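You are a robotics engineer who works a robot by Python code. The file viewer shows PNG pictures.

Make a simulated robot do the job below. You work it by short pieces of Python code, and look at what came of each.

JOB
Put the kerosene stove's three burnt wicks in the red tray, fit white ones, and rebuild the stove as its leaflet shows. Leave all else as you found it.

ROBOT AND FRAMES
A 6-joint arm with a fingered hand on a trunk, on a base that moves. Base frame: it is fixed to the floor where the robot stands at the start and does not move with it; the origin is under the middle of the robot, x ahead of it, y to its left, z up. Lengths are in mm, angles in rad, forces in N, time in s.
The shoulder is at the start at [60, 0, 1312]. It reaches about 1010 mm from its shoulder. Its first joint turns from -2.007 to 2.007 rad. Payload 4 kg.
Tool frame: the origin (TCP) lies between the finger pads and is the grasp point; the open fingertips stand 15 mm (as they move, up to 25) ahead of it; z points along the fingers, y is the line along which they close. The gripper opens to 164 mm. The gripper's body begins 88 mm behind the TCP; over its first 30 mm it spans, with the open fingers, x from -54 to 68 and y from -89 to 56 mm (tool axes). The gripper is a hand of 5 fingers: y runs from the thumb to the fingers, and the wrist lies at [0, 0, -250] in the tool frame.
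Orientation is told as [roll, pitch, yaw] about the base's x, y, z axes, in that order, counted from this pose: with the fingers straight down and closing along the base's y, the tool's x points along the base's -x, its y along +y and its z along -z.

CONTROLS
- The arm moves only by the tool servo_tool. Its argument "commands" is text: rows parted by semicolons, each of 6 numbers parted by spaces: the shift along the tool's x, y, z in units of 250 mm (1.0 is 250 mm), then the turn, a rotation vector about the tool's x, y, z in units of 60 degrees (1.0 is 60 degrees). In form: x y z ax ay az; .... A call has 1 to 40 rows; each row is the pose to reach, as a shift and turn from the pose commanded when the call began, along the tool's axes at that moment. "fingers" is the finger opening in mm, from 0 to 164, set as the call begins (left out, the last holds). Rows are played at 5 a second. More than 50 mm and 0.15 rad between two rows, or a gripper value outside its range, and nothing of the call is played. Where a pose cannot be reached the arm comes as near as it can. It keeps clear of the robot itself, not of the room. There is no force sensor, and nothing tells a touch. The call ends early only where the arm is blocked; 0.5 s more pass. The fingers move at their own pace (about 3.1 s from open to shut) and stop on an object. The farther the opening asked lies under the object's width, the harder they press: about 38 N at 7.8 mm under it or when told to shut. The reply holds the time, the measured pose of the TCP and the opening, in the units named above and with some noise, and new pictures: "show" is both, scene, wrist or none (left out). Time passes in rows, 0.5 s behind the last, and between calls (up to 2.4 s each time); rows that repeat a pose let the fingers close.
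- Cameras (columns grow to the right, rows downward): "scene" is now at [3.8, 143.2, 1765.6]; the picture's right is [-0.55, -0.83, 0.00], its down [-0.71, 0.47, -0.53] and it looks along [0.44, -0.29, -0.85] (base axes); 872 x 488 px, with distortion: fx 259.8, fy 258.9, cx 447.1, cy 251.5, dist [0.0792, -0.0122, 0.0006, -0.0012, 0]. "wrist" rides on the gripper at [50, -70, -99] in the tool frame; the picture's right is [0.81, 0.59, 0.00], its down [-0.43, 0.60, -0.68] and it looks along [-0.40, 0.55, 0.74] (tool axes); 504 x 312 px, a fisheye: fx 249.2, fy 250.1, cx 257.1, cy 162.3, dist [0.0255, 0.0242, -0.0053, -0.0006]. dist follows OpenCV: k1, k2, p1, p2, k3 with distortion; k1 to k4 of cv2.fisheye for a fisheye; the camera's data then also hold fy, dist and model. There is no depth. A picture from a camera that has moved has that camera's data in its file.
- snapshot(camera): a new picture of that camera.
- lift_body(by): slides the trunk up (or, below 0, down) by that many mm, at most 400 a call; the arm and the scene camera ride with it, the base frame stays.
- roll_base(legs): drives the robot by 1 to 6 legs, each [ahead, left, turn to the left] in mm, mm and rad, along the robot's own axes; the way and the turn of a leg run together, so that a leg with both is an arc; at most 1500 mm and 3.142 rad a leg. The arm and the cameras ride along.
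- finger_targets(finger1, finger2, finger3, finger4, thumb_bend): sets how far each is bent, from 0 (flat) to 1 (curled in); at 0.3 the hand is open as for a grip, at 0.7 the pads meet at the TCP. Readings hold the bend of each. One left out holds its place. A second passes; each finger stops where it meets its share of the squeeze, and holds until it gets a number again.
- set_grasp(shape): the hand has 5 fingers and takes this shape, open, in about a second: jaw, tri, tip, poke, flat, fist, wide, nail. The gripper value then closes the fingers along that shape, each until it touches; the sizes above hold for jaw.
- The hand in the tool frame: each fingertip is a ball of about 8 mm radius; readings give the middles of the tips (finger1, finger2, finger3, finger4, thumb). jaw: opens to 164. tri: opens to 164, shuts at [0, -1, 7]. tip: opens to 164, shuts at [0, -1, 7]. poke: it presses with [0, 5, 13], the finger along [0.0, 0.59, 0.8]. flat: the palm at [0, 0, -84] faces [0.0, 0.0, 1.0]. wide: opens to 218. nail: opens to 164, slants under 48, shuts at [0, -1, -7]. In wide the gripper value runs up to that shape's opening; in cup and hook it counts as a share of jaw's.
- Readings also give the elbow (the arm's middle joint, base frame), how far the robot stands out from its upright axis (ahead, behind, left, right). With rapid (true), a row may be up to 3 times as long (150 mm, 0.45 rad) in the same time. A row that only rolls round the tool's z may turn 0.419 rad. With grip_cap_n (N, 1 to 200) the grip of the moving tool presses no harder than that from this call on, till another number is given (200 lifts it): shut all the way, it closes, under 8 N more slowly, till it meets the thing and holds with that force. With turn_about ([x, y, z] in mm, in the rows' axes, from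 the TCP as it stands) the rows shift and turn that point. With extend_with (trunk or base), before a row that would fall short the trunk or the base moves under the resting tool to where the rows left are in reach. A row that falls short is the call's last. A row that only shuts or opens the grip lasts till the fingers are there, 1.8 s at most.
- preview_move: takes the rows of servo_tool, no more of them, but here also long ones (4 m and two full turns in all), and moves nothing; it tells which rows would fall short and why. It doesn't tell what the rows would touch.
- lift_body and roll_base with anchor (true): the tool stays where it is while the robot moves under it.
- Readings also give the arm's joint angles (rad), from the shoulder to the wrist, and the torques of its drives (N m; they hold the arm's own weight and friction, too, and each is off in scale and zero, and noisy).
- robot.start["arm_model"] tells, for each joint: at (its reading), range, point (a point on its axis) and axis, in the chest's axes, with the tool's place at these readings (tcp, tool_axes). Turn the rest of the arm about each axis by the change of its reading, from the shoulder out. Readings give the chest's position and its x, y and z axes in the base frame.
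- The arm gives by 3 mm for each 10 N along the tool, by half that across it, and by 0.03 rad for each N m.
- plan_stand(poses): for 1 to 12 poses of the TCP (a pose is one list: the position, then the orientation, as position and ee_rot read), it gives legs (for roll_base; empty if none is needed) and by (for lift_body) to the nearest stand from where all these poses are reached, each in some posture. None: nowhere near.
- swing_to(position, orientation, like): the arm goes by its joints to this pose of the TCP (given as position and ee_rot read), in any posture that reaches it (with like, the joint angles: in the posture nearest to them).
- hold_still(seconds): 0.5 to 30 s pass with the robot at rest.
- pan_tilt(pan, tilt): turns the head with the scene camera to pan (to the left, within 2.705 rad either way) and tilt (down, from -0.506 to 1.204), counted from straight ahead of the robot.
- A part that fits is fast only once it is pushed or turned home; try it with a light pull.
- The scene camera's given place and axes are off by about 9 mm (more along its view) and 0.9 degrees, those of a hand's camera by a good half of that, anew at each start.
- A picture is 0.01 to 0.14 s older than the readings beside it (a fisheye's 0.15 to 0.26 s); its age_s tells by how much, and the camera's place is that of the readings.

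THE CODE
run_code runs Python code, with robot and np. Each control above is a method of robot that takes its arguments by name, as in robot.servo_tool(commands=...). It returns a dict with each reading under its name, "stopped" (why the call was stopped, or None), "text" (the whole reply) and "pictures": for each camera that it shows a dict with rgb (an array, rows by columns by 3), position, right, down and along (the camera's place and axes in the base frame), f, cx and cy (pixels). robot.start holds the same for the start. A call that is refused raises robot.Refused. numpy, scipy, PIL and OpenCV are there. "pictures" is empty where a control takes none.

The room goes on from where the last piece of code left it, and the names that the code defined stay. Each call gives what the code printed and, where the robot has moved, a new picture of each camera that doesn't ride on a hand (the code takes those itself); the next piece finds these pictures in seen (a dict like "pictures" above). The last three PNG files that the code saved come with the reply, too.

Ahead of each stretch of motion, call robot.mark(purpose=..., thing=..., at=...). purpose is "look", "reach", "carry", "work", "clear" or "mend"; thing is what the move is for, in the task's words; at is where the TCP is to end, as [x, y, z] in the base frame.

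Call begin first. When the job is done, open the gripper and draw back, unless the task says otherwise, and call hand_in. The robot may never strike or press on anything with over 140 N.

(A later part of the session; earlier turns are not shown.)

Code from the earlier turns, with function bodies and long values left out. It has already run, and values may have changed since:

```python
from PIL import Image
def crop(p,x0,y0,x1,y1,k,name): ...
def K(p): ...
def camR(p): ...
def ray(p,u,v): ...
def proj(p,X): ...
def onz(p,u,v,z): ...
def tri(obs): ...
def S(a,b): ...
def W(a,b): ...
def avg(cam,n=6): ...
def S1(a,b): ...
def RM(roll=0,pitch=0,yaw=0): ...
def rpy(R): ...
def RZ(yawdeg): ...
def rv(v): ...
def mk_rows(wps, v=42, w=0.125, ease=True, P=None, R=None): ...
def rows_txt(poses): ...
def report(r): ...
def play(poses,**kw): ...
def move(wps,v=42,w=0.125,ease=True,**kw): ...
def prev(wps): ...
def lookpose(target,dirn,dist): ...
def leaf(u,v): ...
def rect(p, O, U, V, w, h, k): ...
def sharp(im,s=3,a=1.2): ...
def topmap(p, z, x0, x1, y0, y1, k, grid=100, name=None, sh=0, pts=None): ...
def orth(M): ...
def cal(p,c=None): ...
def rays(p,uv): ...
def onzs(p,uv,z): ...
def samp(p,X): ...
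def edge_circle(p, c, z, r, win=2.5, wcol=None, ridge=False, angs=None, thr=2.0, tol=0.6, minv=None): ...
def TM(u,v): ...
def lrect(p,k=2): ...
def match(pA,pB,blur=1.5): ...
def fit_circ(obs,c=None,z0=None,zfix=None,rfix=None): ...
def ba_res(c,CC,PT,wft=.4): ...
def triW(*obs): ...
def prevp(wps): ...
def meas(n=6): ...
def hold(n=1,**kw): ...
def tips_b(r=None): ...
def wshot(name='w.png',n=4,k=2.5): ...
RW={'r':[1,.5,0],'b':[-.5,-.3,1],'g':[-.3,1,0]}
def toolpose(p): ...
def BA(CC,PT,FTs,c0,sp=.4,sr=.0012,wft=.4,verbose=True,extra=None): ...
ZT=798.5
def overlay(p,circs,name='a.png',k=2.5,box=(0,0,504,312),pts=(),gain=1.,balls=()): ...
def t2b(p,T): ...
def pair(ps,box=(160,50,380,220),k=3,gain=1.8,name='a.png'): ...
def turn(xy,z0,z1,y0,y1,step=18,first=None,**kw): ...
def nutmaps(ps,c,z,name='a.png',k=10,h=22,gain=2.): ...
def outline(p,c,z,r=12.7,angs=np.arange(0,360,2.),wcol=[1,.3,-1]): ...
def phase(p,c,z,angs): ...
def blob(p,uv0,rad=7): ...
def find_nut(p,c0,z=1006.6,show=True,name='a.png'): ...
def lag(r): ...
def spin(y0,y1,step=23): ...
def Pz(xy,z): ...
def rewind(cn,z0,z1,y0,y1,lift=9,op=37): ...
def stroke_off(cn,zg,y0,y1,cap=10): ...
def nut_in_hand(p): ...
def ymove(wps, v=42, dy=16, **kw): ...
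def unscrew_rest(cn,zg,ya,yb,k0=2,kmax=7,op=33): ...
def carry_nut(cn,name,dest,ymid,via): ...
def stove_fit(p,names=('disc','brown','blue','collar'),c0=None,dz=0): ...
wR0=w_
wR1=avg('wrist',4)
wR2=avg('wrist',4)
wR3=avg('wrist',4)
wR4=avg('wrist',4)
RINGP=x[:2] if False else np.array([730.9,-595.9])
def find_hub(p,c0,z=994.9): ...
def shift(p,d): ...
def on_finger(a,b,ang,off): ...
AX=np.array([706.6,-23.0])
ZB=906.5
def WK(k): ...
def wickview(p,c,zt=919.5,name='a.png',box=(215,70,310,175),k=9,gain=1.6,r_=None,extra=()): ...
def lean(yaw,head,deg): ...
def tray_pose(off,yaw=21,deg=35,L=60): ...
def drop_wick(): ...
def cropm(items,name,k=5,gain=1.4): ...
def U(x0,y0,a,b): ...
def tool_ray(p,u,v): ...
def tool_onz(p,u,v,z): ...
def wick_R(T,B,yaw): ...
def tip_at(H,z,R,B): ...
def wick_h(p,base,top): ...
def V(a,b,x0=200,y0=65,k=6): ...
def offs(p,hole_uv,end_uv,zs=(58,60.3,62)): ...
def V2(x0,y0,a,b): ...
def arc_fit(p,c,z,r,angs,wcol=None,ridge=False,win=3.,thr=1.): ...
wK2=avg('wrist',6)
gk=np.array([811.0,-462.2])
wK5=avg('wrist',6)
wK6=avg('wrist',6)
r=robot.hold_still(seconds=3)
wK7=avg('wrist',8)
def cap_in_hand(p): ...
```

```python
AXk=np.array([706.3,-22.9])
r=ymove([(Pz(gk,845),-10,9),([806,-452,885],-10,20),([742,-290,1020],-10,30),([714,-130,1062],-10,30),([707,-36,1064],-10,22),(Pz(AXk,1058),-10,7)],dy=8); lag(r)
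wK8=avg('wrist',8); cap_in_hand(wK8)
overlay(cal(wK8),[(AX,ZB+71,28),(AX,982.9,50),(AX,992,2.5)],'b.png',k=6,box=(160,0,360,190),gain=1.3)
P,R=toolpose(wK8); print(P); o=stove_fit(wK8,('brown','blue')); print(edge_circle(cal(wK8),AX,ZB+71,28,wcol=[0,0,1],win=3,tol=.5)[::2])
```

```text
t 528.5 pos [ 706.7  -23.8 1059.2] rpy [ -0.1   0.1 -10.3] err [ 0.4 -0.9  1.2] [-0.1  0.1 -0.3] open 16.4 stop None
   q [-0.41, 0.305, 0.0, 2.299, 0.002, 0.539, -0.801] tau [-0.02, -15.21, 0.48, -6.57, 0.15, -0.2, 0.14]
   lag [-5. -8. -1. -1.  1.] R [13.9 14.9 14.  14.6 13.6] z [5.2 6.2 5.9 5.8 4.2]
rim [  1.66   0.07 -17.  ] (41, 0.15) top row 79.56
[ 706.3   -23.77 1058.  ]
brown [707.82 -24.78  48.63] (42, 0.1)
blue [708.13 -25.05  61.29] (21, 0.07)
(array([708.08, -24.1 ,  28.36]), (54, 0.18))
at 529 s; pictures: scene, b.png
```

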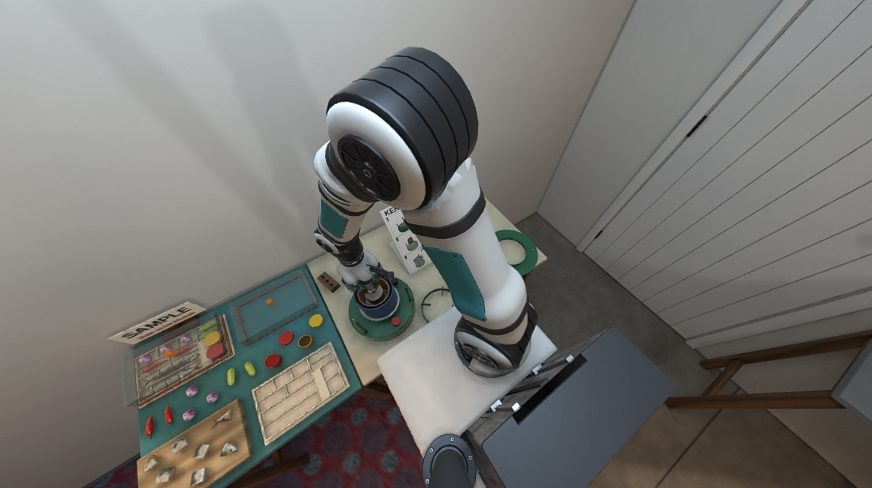

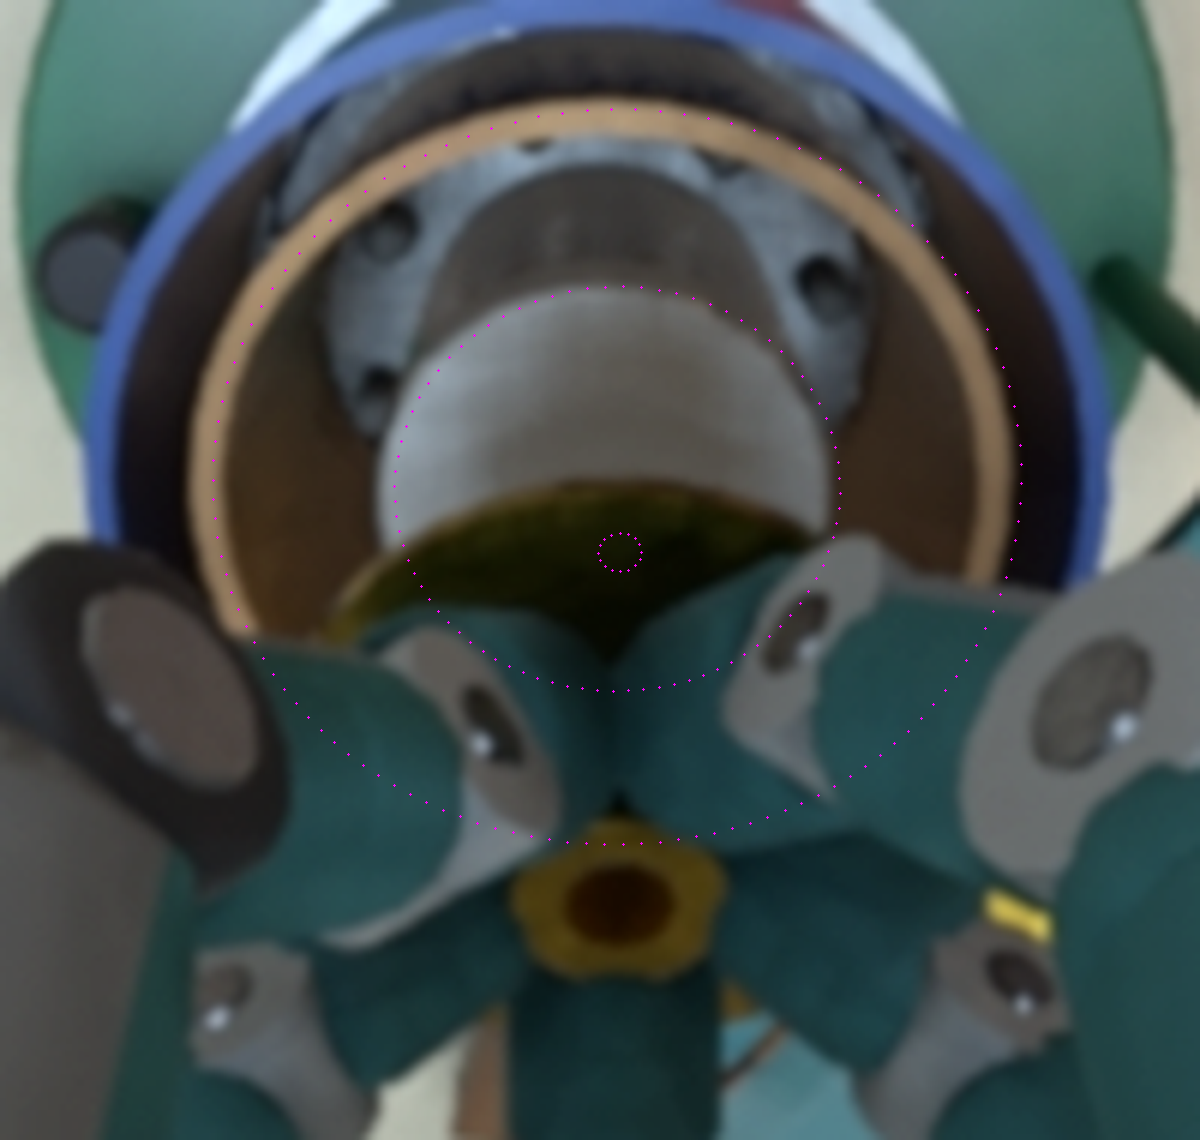

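```python
print('hole top',(R@tool_onz(wK8,262.8,150.3,3)).round(2))
xy=AXk+[.4,-.6]
r=play([(Pz(xy,z),RZ(-10)) for z in [1052,1041,1030,1022,1017.5,1016]]); lag(r)
wK9=avg('wrist',8); cap_in_hand(wK9)
P,R=toolpose(wK9); print(P); o=stove_fit(wK9,('brown','blue'))
for n,rr in (('brown',48.5),('blue',61.1)):
    g,e=fit_circ([(wK9,o[n][1])],z0=984,rfix=rr); print(n,(g[:3]-P).round(2))
overlay(cal(wK9),[(AX,ZB+71,28),(AX,982.9,50)],'b.png',k=5,box=(140,0,380,210),gain=1.3)
```

```text
hole top [ 2.18  0.83 -3.01]
t 530.2 pos [ 707.9  -22.  1017.2] rpy [ -0.1   0.1 -10.3] err [1.2 1.5 1.2] [-0.1  0.1 -0.3] open 16.5 stop None
   q [-0.41, 0.421, 0.0, 2.286, 0.002, 0.435, -0.799] tau [0.17, -16.78, 0.11, -5.13, 0.11, -0.12, 0.04]
   lag [-2. -8. -1. -0.  1.] R [14.1 14.9 14.  15.1 13.6] z [5.9 6.2 5.9 4.7 4.2]
rim [  1.49   0.59 -17.  ] (44, 0.14) top row 79.86
[ 706.73  -23.09 1016.07]
brown [706.86 -22.79  48.92] (40, 0.17)
blue [706.81 -23.42  61.18] (43, 0.12)
brown [ -0.37  -0.19 -31.96]
blue [  0.01  -0.39 -29.56]
at 530 s; pictures: scene, b.png
```

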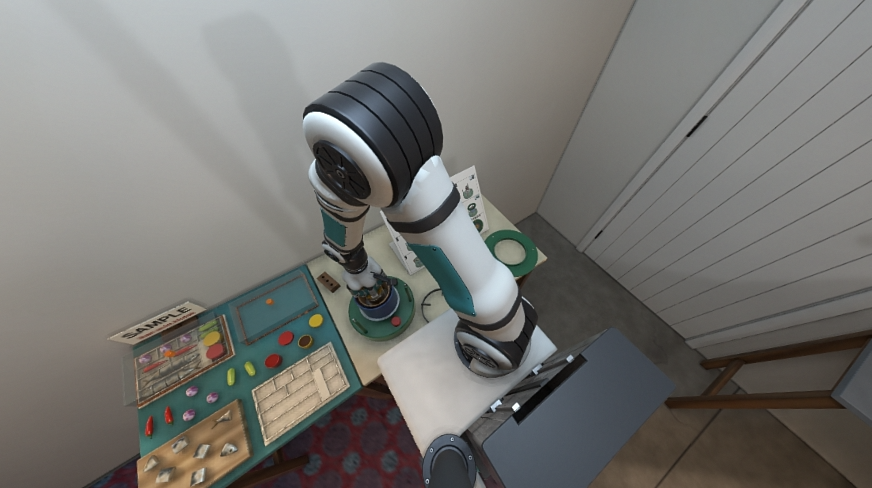

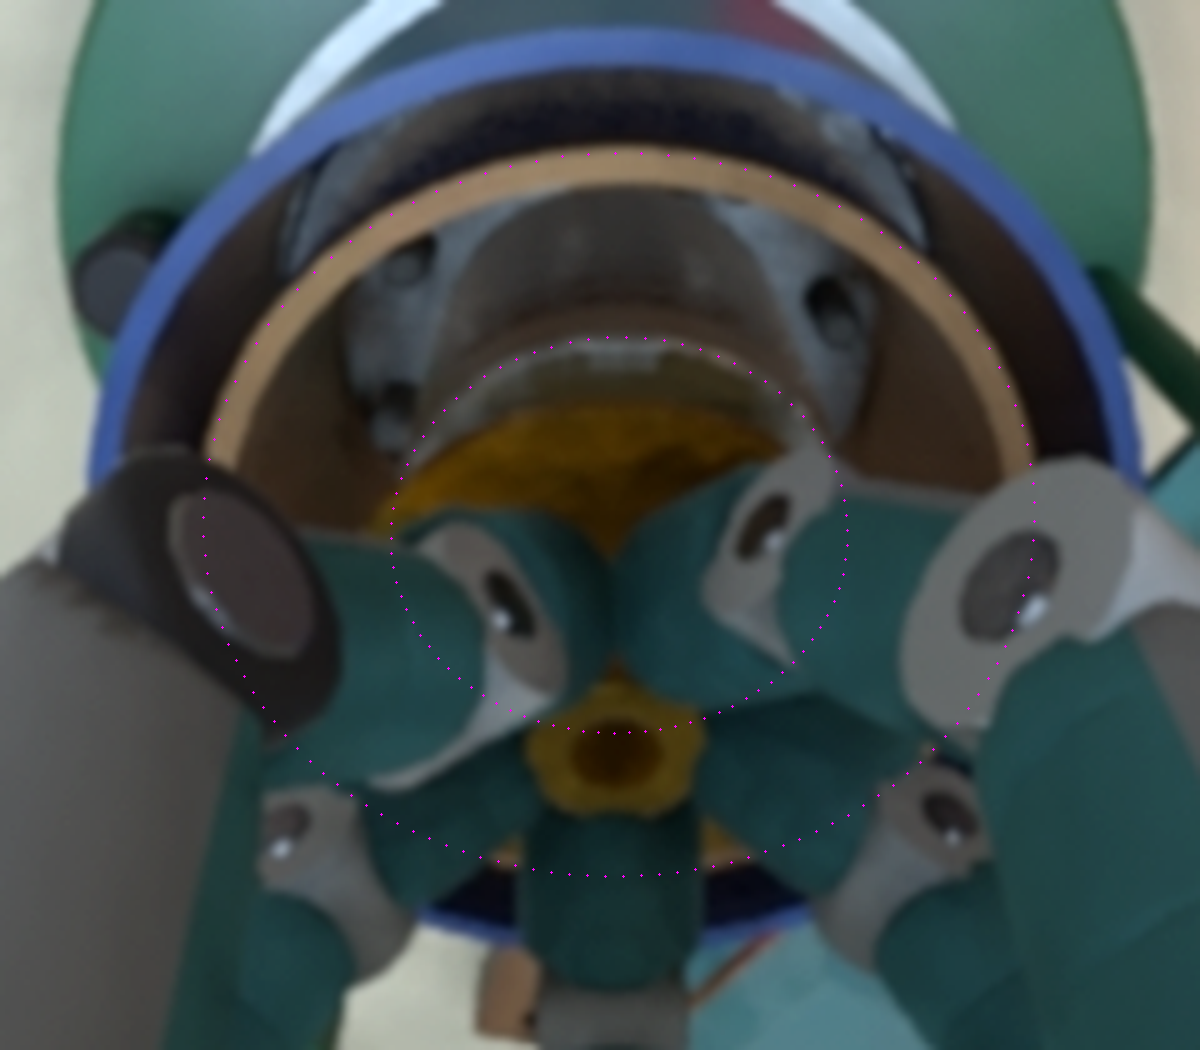

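```python
xy=xy+[-1.2,.2]
r=play([(Pz(xy,z),RZ(-10)) for z in [1015,1013.5,1012,1010.5,1009,1007.5]]); lag(r)
wK10=avg('wrist',8); cap_in_hand(wK10)
pair([wK9,wK10],box=(190,50,340,200),k=4.6,name='a.png',gain=1.6)
```

```text
t 531.7 pos [ 706.1  -23.8 1007.1] rpy [ -0.1   0.1 -10.3] err [ 0.6 -0.5 -0.4] [-0.   0.1 -0.3] open 16.5 stop None
   q [-0.41, 0.443, 0.0, 2.288, 0.002, 0.412, -0.801] tau [0.16, -16.53, 0.05, -5.38, 0.21, -0.13, 0.12]
   lag [-2. -8. -1. -0.  1.] R [14.1 14.9 14.  15.1 13.6] z [5.9 6.2 5.9 4.7 4.2]
rim [  1.34   0.47 -17.  ] (43, 0.2) top row 78.71
at 532 s; pictures: scene, a.png
```

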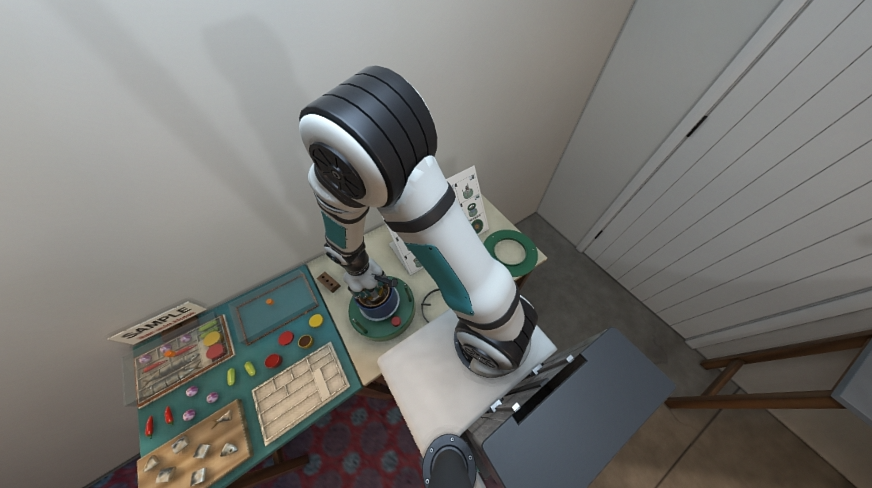

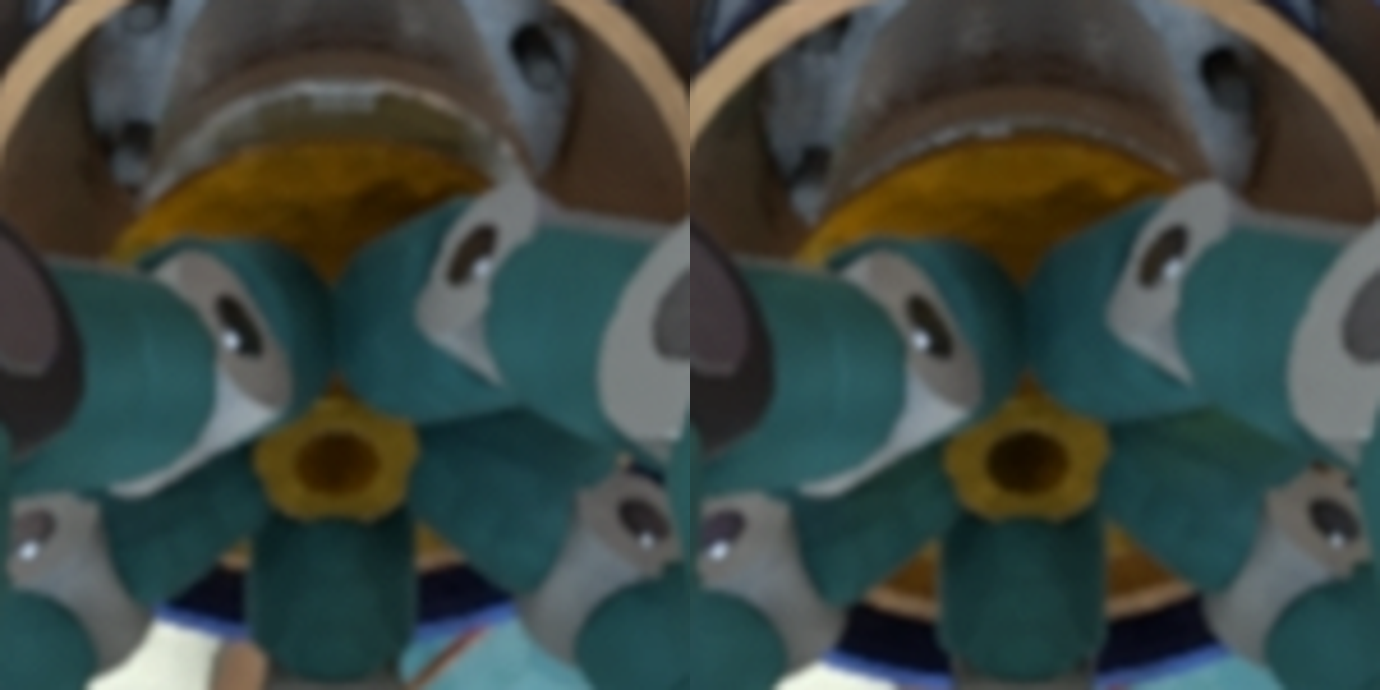

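```python
robot.mark(purpose='work',thing='brass cap',at=[705.6,-23.3,997.5])
r=play([(Pz(xy,z),RZ(-10)) for z in [1004.5,1001.5,999,997,995.5,995]]); lag(r)
wK11=avg('wrist',4)
robot.mark(purpose='clear',thing='brass cap',at=[705.6,-23.3,1032])
r=play([(Pz(xy,z),RZ(-10)) for z in [997,998,999,1003,1013,1026,1032]],fingers=34); lag(r)
wK12=avg('wrist',8); print(toolpose(wK12)[0]); o=stove_fit(wK12,('disc','brown','blue'))
pair([wR0,wK12],box=(150,0,370,200),k=3.2,name='a.png',gain=1.3); print('before'); o=stove_fit(wR0,('disc','brown','blue'))
```

```text
t 533.4 pos [705.9 -23.7 996.9] rpy [ -0.1   0.1 -10.2] err [ 0.4 -0.4  1.9] [-0.   0.1 -0.2] open 16.0 stop None
   q [-0.412, 0.471, 0.0, 2.283, 0.003, 0.387, -0.799] tau [0.19, -13.83, -0.34, -4.05, 0.2, -0.07, 0.11]
   lag [ -2. -10.  -3.  -0.   1.] R [14.1 13.2 14.  15.1 13.6] z [5.9 4.6 5.5 4.7 4.2]
t 535.3 pos [ 707.5  -23.7 1033. ] rpy [ -0.2   0.1 -10.4] err [ 2.  -0.4  1. ] [-0.1  0.1 -0.4] open 33.4 stop None
   q [-0.412, 0.374, 0.0, 2.295, 0.002, 0.475, -0.798] tau [-0.55, -16.0, -0.45, -5.35, 0.14, 0.08, 0.18]
   lag [ 1.  0. -2. -0. -0.] R [24.8 24.3 24.8 25.7 25.2] z [6.5 7.5 7.3 7.  7.2]
[ 705.33  -21.98 1032.85]
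disc [706.95 -21.67  31.14] (58, 0.16)
brown [707.15 -21.5   48.83] (55, 0.12)
blue [707.37 -21.7   61.47] (40, 0.11)
before
disc [705.97 -24.16  30.83] (90, 0.13)
brown [706.14 -23.68  48.2 ] (89, 0.11)
blue [706.21 -23.64  60.54] (73, 0.19)
at 535 s; pictures: scene, a.png
```

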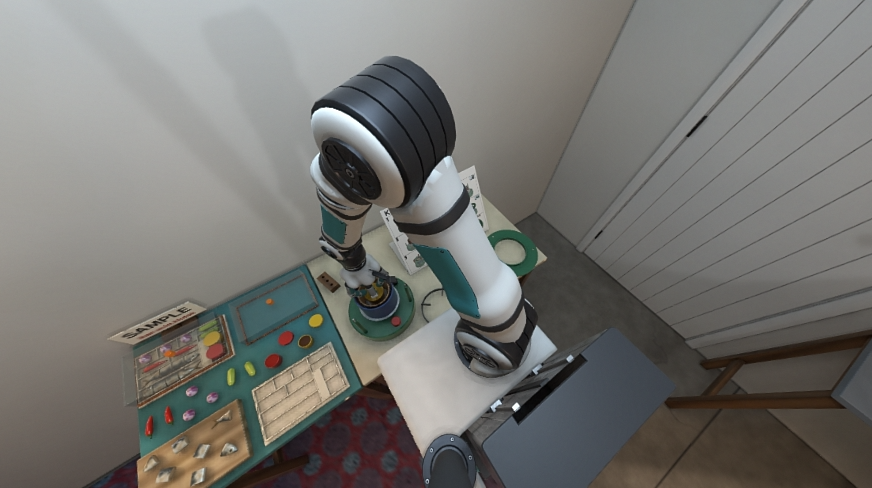

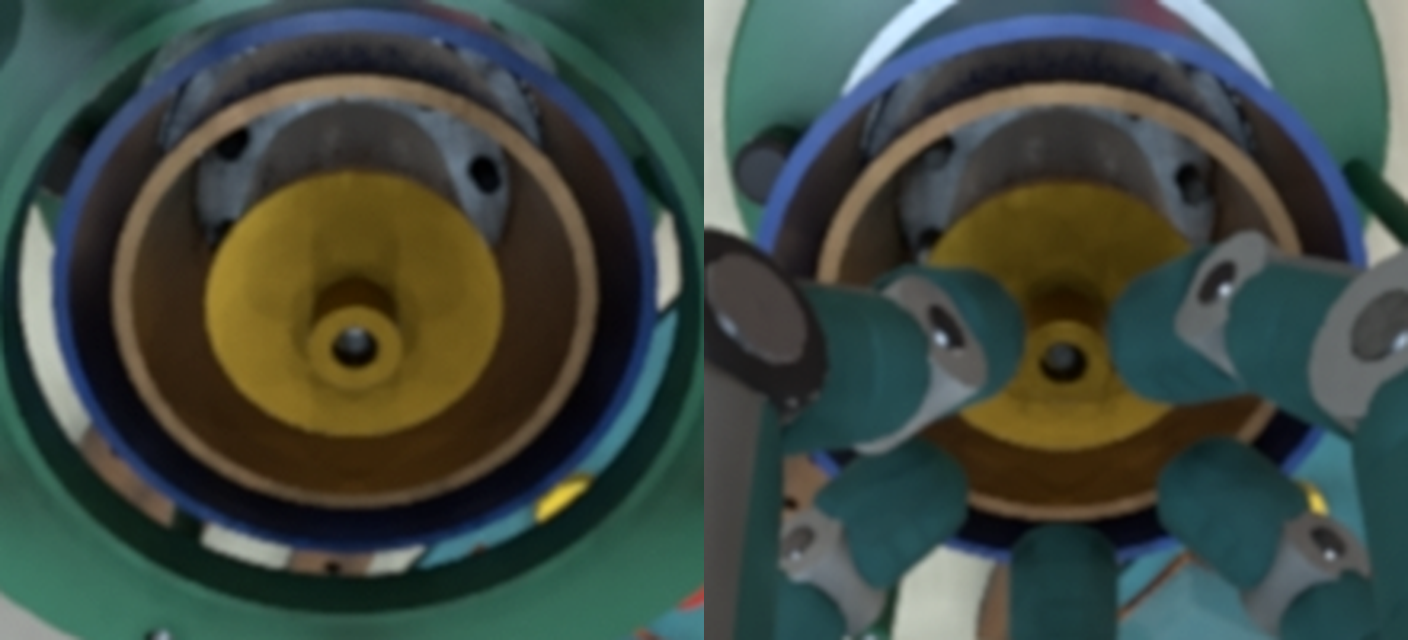

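```python
robot.mark(purpose='reach',thing='top ring',at=[730.3,-596,819.3])
RGc=np.array([730.2,-596.])
r=ymove([([708,-60,1052],-10,34),([716,-255,1045],-10,44),([728,-545,935],-10,44),(Pz(RGc,890),-10,34),(Pz(RGc,856),-10,20),(Pz(RGc,848),-10,5)],dy=8,fingers=158); lag(r)
wG0=avg('wrist',8)
P,R=toolpose(wG0); x,uv,q=edge_circle(cal(wG0),RINGP,ZT+14,69.2,wcol=RW['g'],ridge=True,win=4,tol=.5); print(P,x,q)
P_,R_=toolpose(wR4); print(P_,edge_circle(cal(wR4),RINGP,ZT+14,69.2,wcol=RW['g'],ridge=True,win=4,tol=.5)[::2])
Image.fromarray(np.vstack([np.array(Image.fromarray(w['rgb']).resize((1008,624),Image.LANCZOS)) for w in (wR4,wG0)])).save('a.png')
Image.fromarray(np.vstack([np.array(Image.fromarray(w['rgb']).resize((1008,624),Image.LANCZOS)) for w in (wR1,wR2)])).save('b.png')
```

```text
t 540.3 pos [ 730.3 -597.3  847.3] rpy [ -0.1   0.1 -10.4] err [ 0.1 -1.3 -0.7] [-0.1  0.1 -0.4] open 158.4 stop None
   q [0.99, 1.012, 0.0, 1.784, -0.005, 0.346, -2.192] tau [-0.33, -24.24, -0.19, -4.44, 0.02, -0.15, 0.11]
   lag [-0. -0. -0.  0.  0.] R [86.5 87.  87.3 86.2 86.8] z [7.3 6.4 7.6 7.1 6.9]
[ 728.91 -596.9   847.96] [ 732.12 -596.01   69.96] (56, 0.17)
[ 727.29 -593.61  858.11] (array([ 730.93, -595.99,   69.52]), (69, 0.15))
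at 540 s; pictures: scene, a.png, b.png
```

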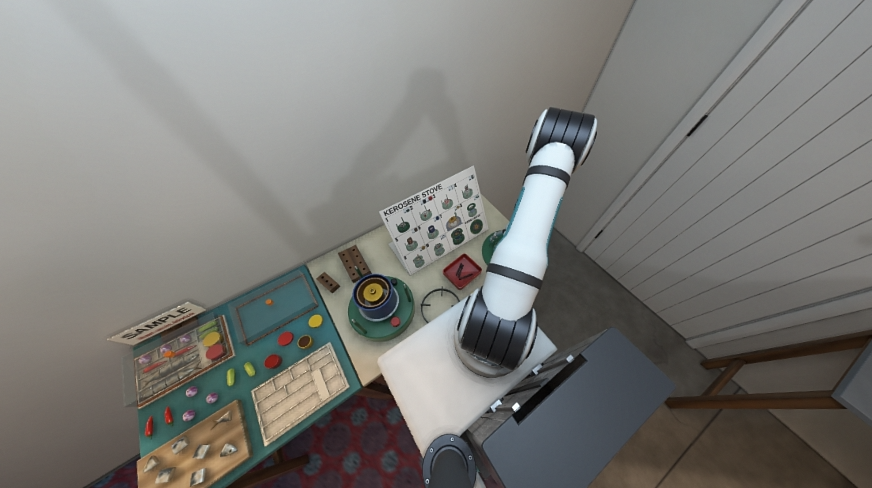

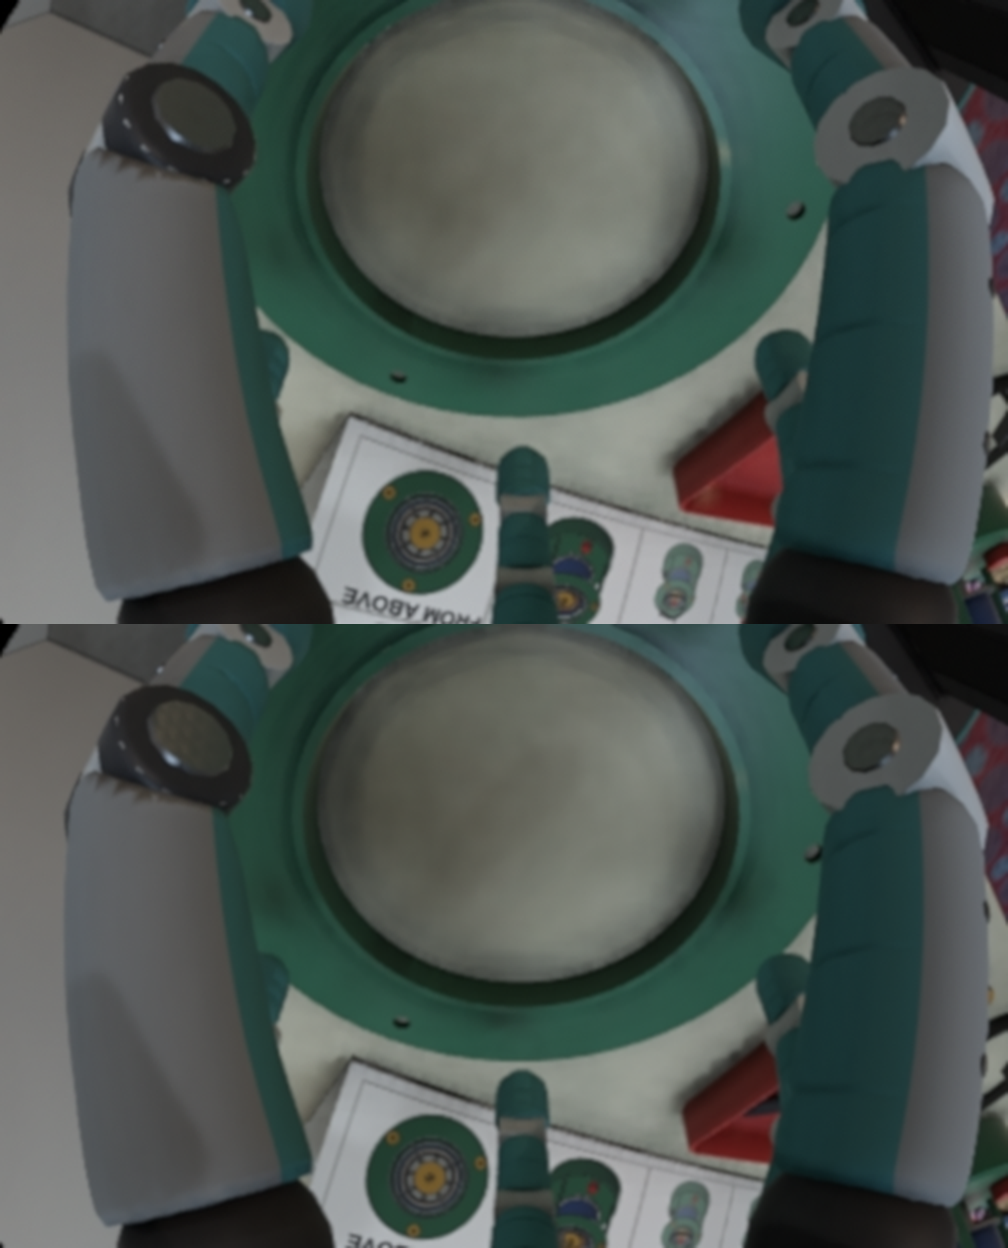

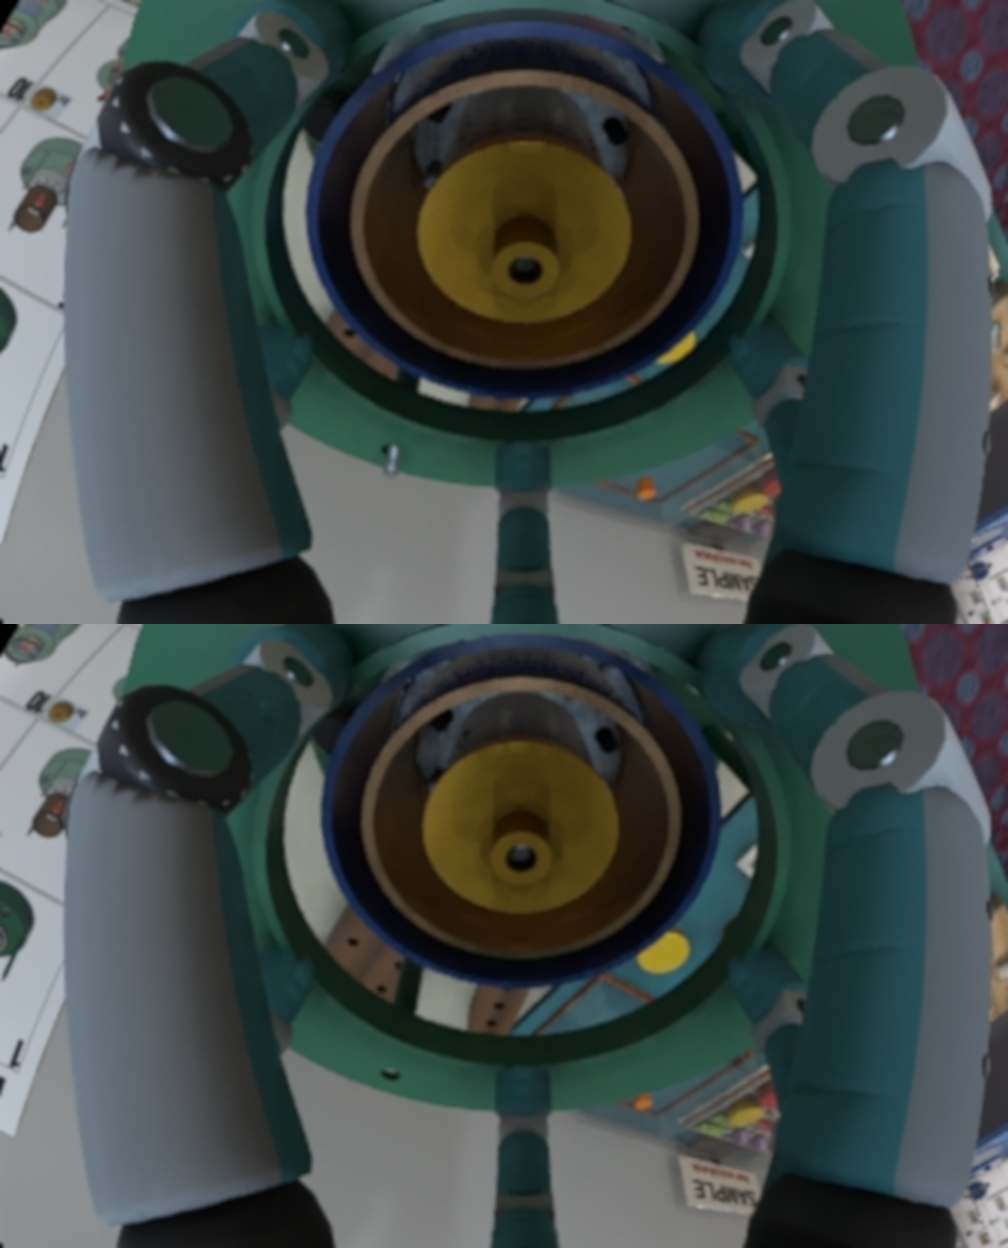

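```python
gr=np.array([731.2,-596.1])
r=ymove([(Pz(gr,827),-10,11),(Pz(gr,820.5),-10,4),(Pz(gr,818.3),-10,2)],ease=False); lag(r)
r=hold(5,fingers=120,grip_cap_n=30); lag(r)
wG1=avg('wrist',8)
Image.fromarray(np.vstack([np.array(Image.fromarray(w['rgb']).resize((1008,624),Image.LANCZOS)) for w in (wR3,wG1)])).save('a.png')
def ring_in_hand(p,dz=-6.8):
    P,R=toolpose(p); x,uv,q=edge_circle(cal(p),P[:2]+[1,0],P[2]+dz,69.2,wcol=RW['g'],ridge=True,win=4,tol=.5); g,e=fit_circ([(p,uv)],z0=P[2]+dz,rfix=69.4)
    print('collar',(x[:2]-P[:2]).round(2),x[2].round(2),q,'free z',(g[:3]-P).round(2)); return x
for w in (wR1,wR2,wR3,wG1): ring_in_hand(w)
cropm([(w,(180,215,212,237)) for w in (wR2,wR3,wG1)],'b.png',k=15,gain=1.6)
```

```text
t 541.6 pos [ 730.1 -596.7  820.3] rpy [ -0.1   0.2 -10.4] err [-1.1 -0.6  2. ] [-0.1  0.2 -0.4] open 158.4 stop None
   q [0.988, 1.086, 0.0, 1.738, -0.005, 0.319, -2.192] tau [-0.51, -23.82, 0.09, -4.93, 0.1, -0.18, 0.14]
   lag [-0. -0. -0.  0.  0.] R [86.5 87.  87.3 86.2 86.8] z [7.3 6.4 7.6 7.1 6.9]
t 543.6 pos [ 729.8 -596.2  820.8] rpy [ -0.1   0.1 -10.4] err [-1.4 -0.1  2.5] [-0.1  0.1 -0.4] open 136.3 stop None
   q [0.988, 1.084, 0.0, 1.74, -0.002, 0.318, -2.196] tau [0.39, -24.36, 0.06, -4.62, 0.1, -0.39, 0.01]
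   lag [-1.  1. -0.  0.  0.] R [74.7 73.6 75.1 75.8 75.6] z [6.5 7.5 7.2 7.5 7.3]
collar [ 2.68 -0.13] 69.65 (35, 0.21) free z [ 2.4  -0.34 -6.43]
collar [ 2.57 -0.07] 69.56 (32, 0.18) free z [ 2.42 -0.21 -6.59]
collar [ 3.16 -0.36] 69.51 (25, 0.17) free z [ 3.09 -0.42 -6.65]
collar [ 2.35 -0.75] 69.64 (28, 0.17) free z [ 2.11 -1.02 -6.45]
at 544 s; pictures: scene, a.png, b.png
```

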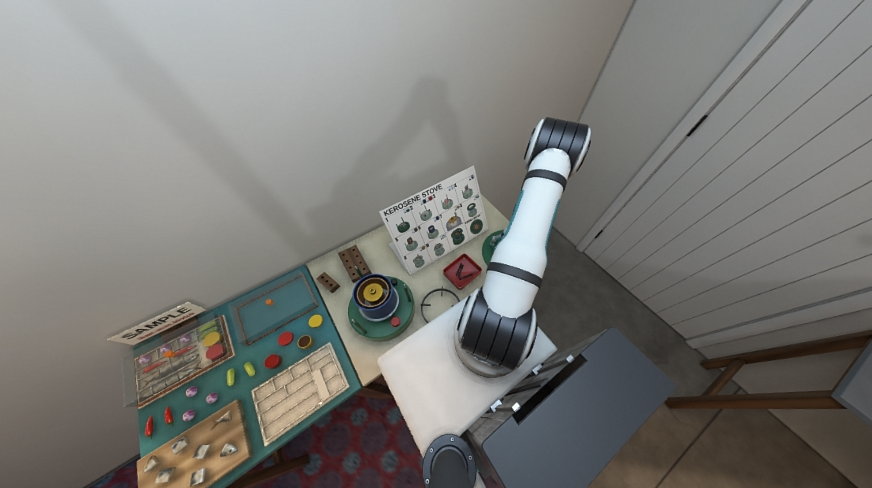

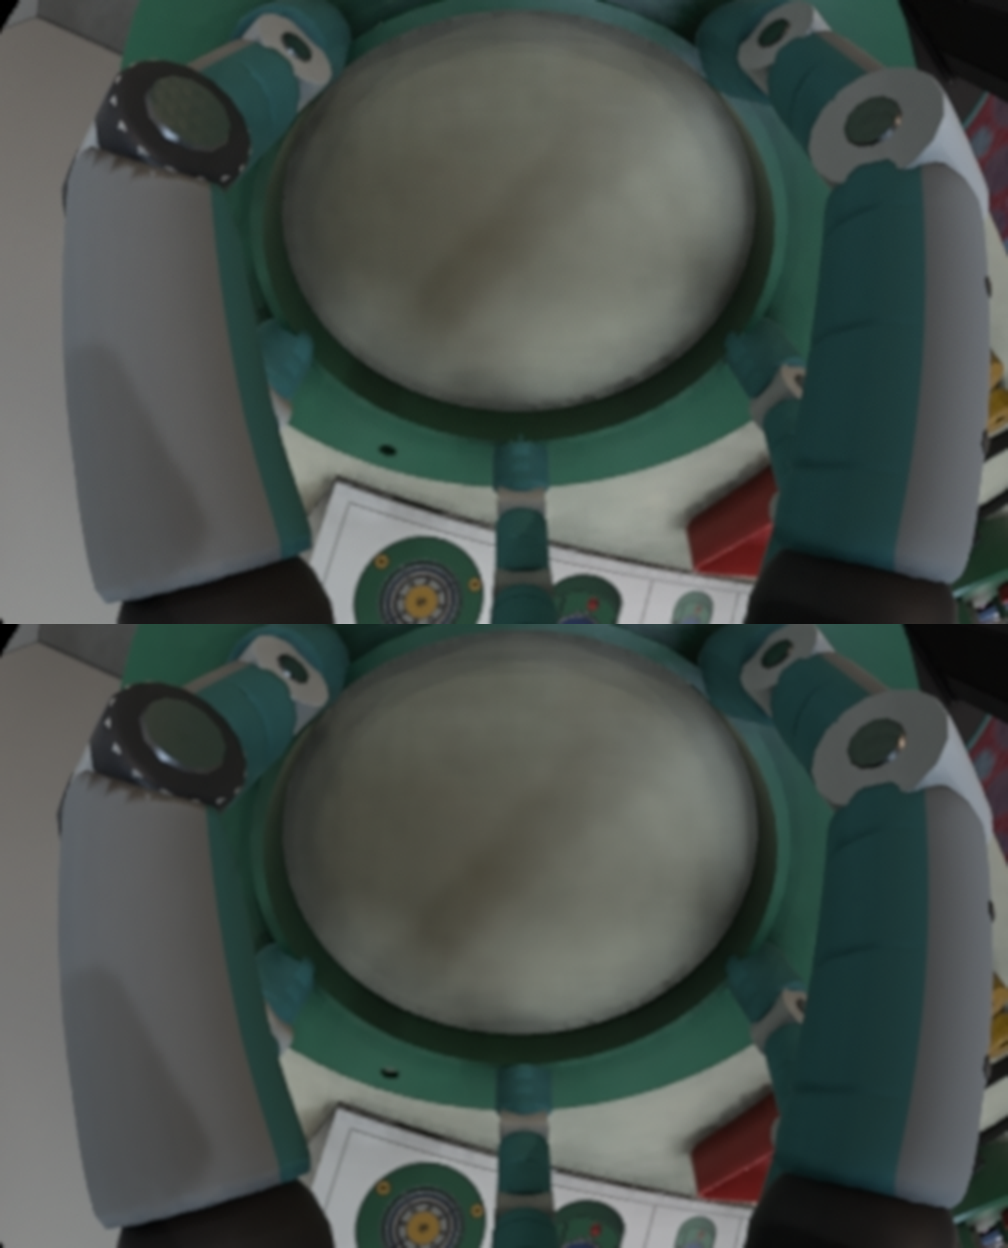

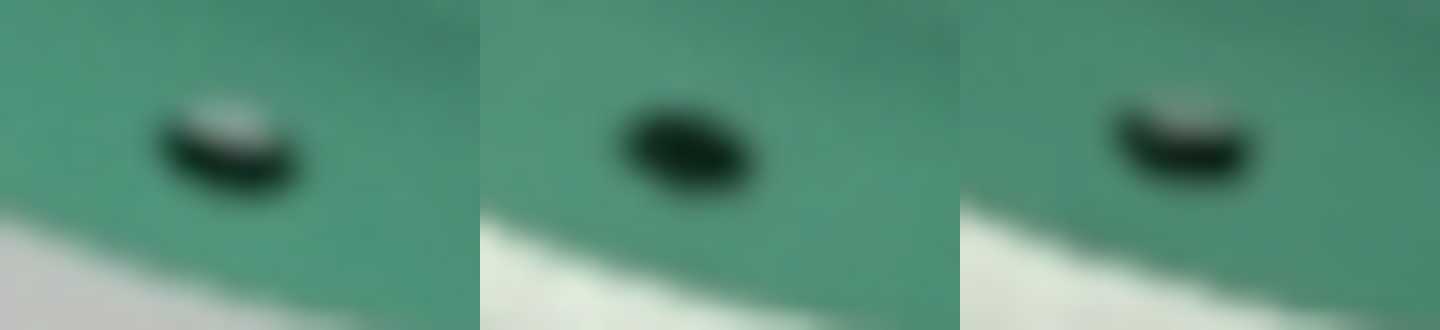

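```python
robot.mark(purpose='carry',thing='top ring',at=[706.3,-22.9,1009])
AXr=np.array([706.4,-22.6])
r=ymove([(Pz(gr,835),-10,8),([730,-585,900],-10,24),([725,-270,1052],-10,36),([711,-70,1056],-10,34),(Pz(AXr,1046),-10,16),(Pz(AXr,1033),-10,9),(Pz(AXr,1029),-10,3)],dy=8); lag(r)
wG2=avg('wrist',10)
for w in (wR1,wR2,wG2):
    P,R=toolpose(w); print(P.round(1)); x=ring_in_hand(w); o=stove_fit(w,('disc','brown','blue'))
Image.fromarray(np.vstack([np.array(Image.fromarray(w['rgb']).resize((1008,624),Image.LANCZOS)) for w in (wR2,wG2)])).save('a.png')
cropm([(w,(180,208,215,240)) for w in (wR1,wR2,wG2)],'b.png',k=14,gain=1.6)
```

```text
t 550.3 pos [ 706.3  -21.7 1028.9] rpy [ -0.2   0.1 -10.4] err [-0.1  0.9 -0.1] [-0.1  0.1 -0.4] open 136.2 stop None
   q [-0.414, 0.386, 0.0, 2.293, 0.002, 0.464, -0.798] tau [-0.32, -16.58, 0.28, -7.01, 0.08, -0.09, 0.15]
   lag [-1.  0. -0.  0.  0.] R [74.7 73.  75.1 75.8 75.6] z [6.5 6.8 7.2 7.5 7.3]
[ 706.6  -22.9 1009. ]
collar [ 2.68 -0.13] 69.65 (35, 0.21) free z [ 2.4  -0.34 -6.43]
disc [707.73 -23.37  31.04] (90, 0.18)
brown [707.95 -22.81  48.54] (86, 0.2)
blue [708.09 -22.59  61.09] (70, 0.18)
[ 705.3  -21.1 1026.3]
collar [ 2.57 -0.07] 69.56 (32, 0.18) free z [ 2.42 -0.21 -6.59]
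disc [706.75 -22.45  31.18] (88, 0.16)
brown [706.99 -21.91  48.79] (82, 0.17)
blue [707.07 -21.87  61.29] (63, 0.17)
[ 705.1  -22.  1028.4]
collar [ 2.71 -1.17] 69.64 (29, 0.18) free z [ 2.57 -1.37 -6.44]
disc [706.25 -22.85  30.93] (90, 0.16)
brown [706.36 -22.84  48.32] (83, 0.19)
blue [706.57 -23.12  60.7 ] (70, 0.15)
at 550 s; pictures: scene, a.png, b.png
```

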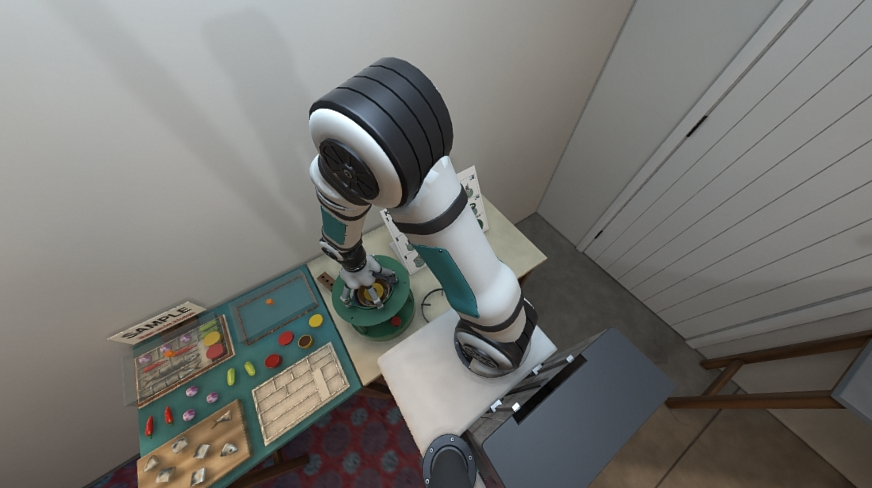

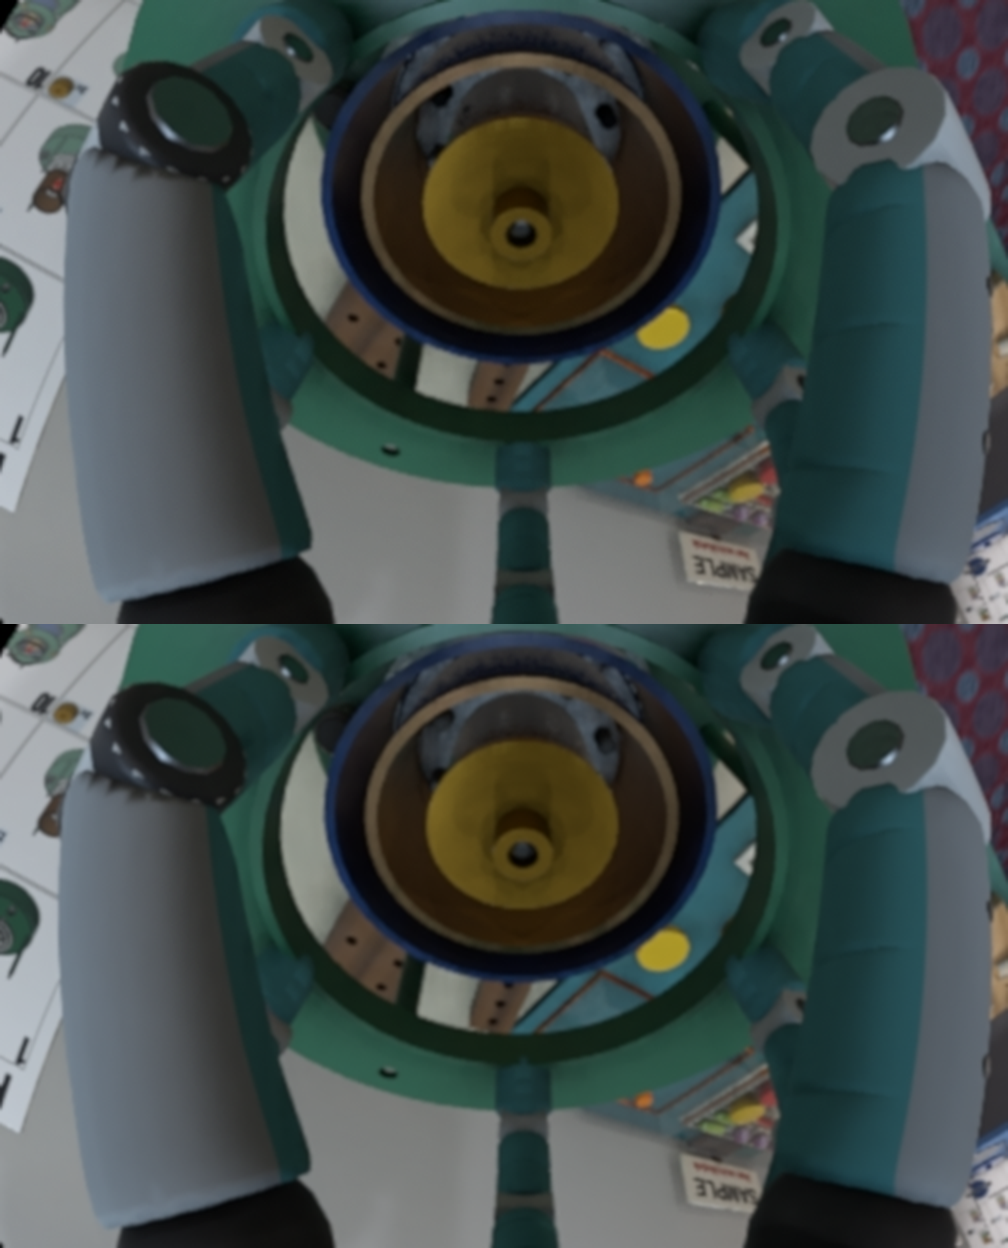

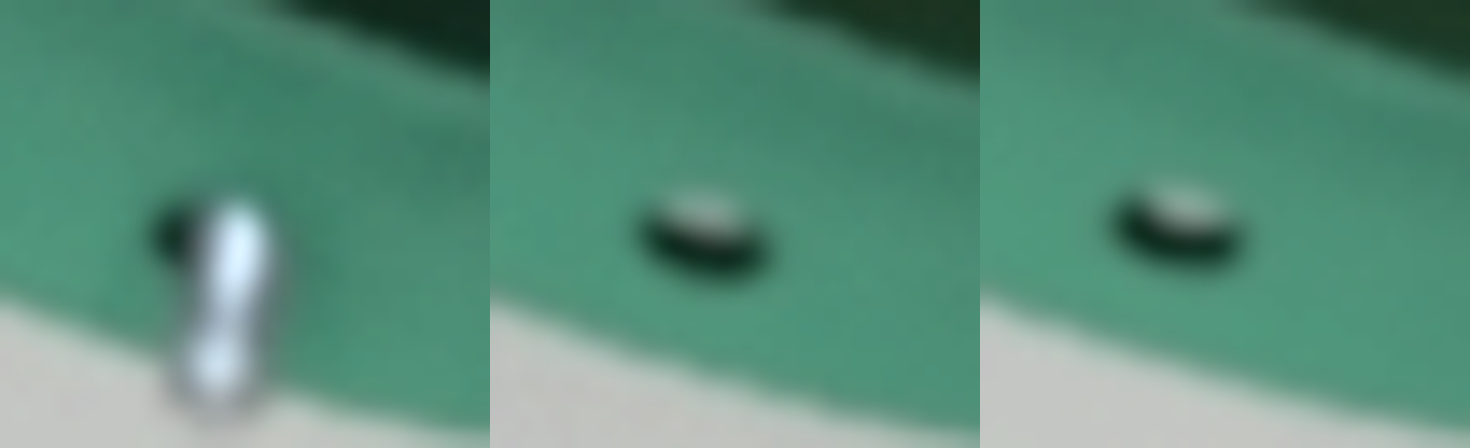

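```python
xy=AXr+[0,.9]
r=play([(Pz(xy,z),RZ(-10)) for z in [1027.5,1026,1024.5,1023,1021.5,1020,1019]]); lag(r)
wG3=avg('wrist',8); ring_in_hand(wG3)
cropm([(w,(180,208,215,240)) for w in (wR1,wG2,wG3)],'b.png',k=14,gain=1.6)
```

```text
t 551.9 pos [ 708.   -21.9 1018.9] rpy [ -0.1   0.2 -10.3] err [ 1.6 -0.2 -0.1] [-0.1  0.2 -0.3] open 136.2 stop None
   q [-0.414, 0.412, 0.0, 2.286, 0.003, 0.443, -0.801] tau [-0.13, -16.87, 0.35, -7.0, 0.05, -0.3, 0.24]
   lag [-1.  0. -0.  0.  0.] R [74.7 73.  75.1 75.8 75.6] z [6.5 6.8 7.2 7.5 7.3]
collar [ 2.65 -1.09] 69.61 (32, 0.2) free z [ 2.47 -1.26 -6.51]
at 552 s; pictures: scene, b.png
```

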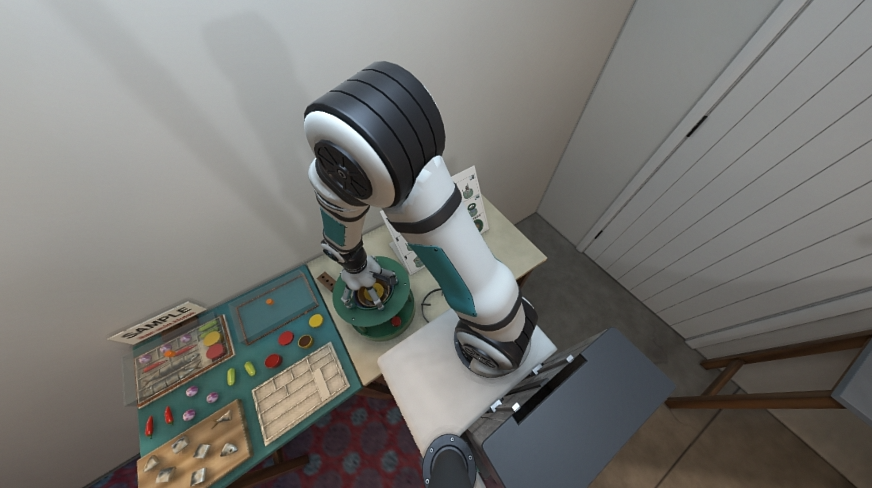

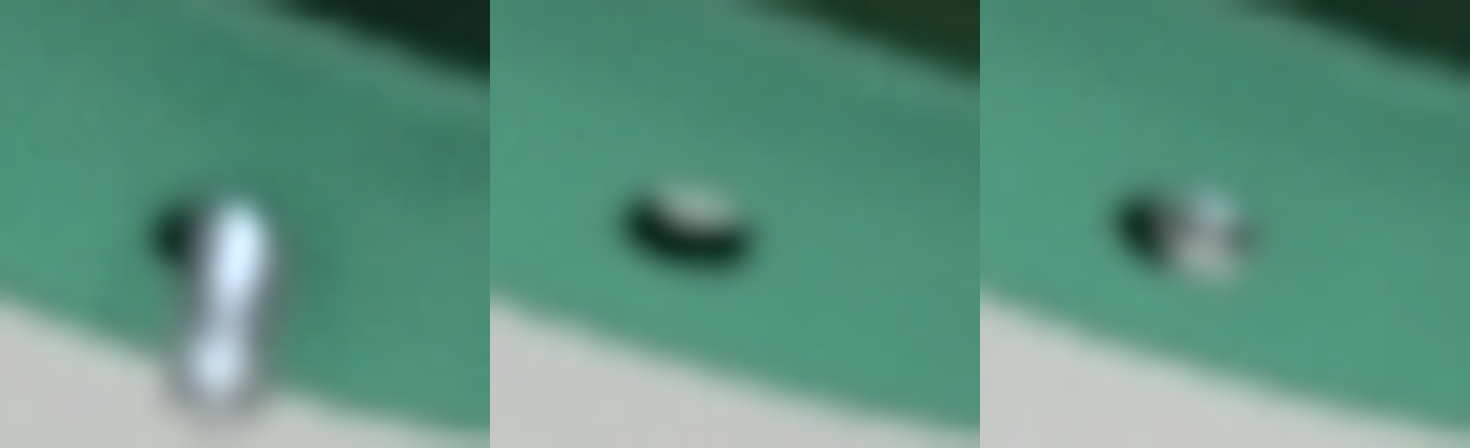

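```python
robot.mark(purpose='work',thing='top ring',at=[706.4,-21.8,1009])
r=play([(Pz(xy,z),RZ(-10)) for z in [1016.5,1013.5,1011,1009,1007,1005.5]]); lag(r)
wG4=avg('wrist',8); ring_in_hand(wG4); o=stove_fit(wG4,('disc','brown','blue','collar')); print(toolpose(wG4)[0])
cropm([(w,(180,208,215,245)) for w in (wR1,wG4)],'b.png',k=14,gain=1.6)
p9=avg('scene',6); crop(p9,315,240,435,350,8,'s.png')
```

```text
t 553.2 pos [ 706.7  -22.  1008.9] rpy [  0.1   0.1 -10.2] err [ 0.3 -0.3  3.4] [ 0.1  0.1 -0.2] open 135.6 stop None
   q [-0.412, 0.442, 0.0, 2.283, 0.009, 0.415, -0.806] tau [1.35, -12.06, -0.04, -4.19, 0.04, -0.26, 0.17]
   lag [-1.  0. -0. -0.  0.] R [74.7 73.  75.1 75.8 75.6] z [6.5 6.8 7.2 6.6 7.3]
collar [ 2.69 -0.85] 69.7 (32, 0.21) free z [ 2.49 -1.13 -6.35]
disc [705.28 -23.02  31.09] (89, 0.14)
brown [705.49 -22.87  48.67] (86, 0.16)
blue [705.77 -22.93  61.22] (76, 0.19)
collar [707.78 -22.5   69.86] (31, 0.16)
[ 704.93  -21.71 1009.27]
at 553 s; pictures: scene, b.png, s.png
```

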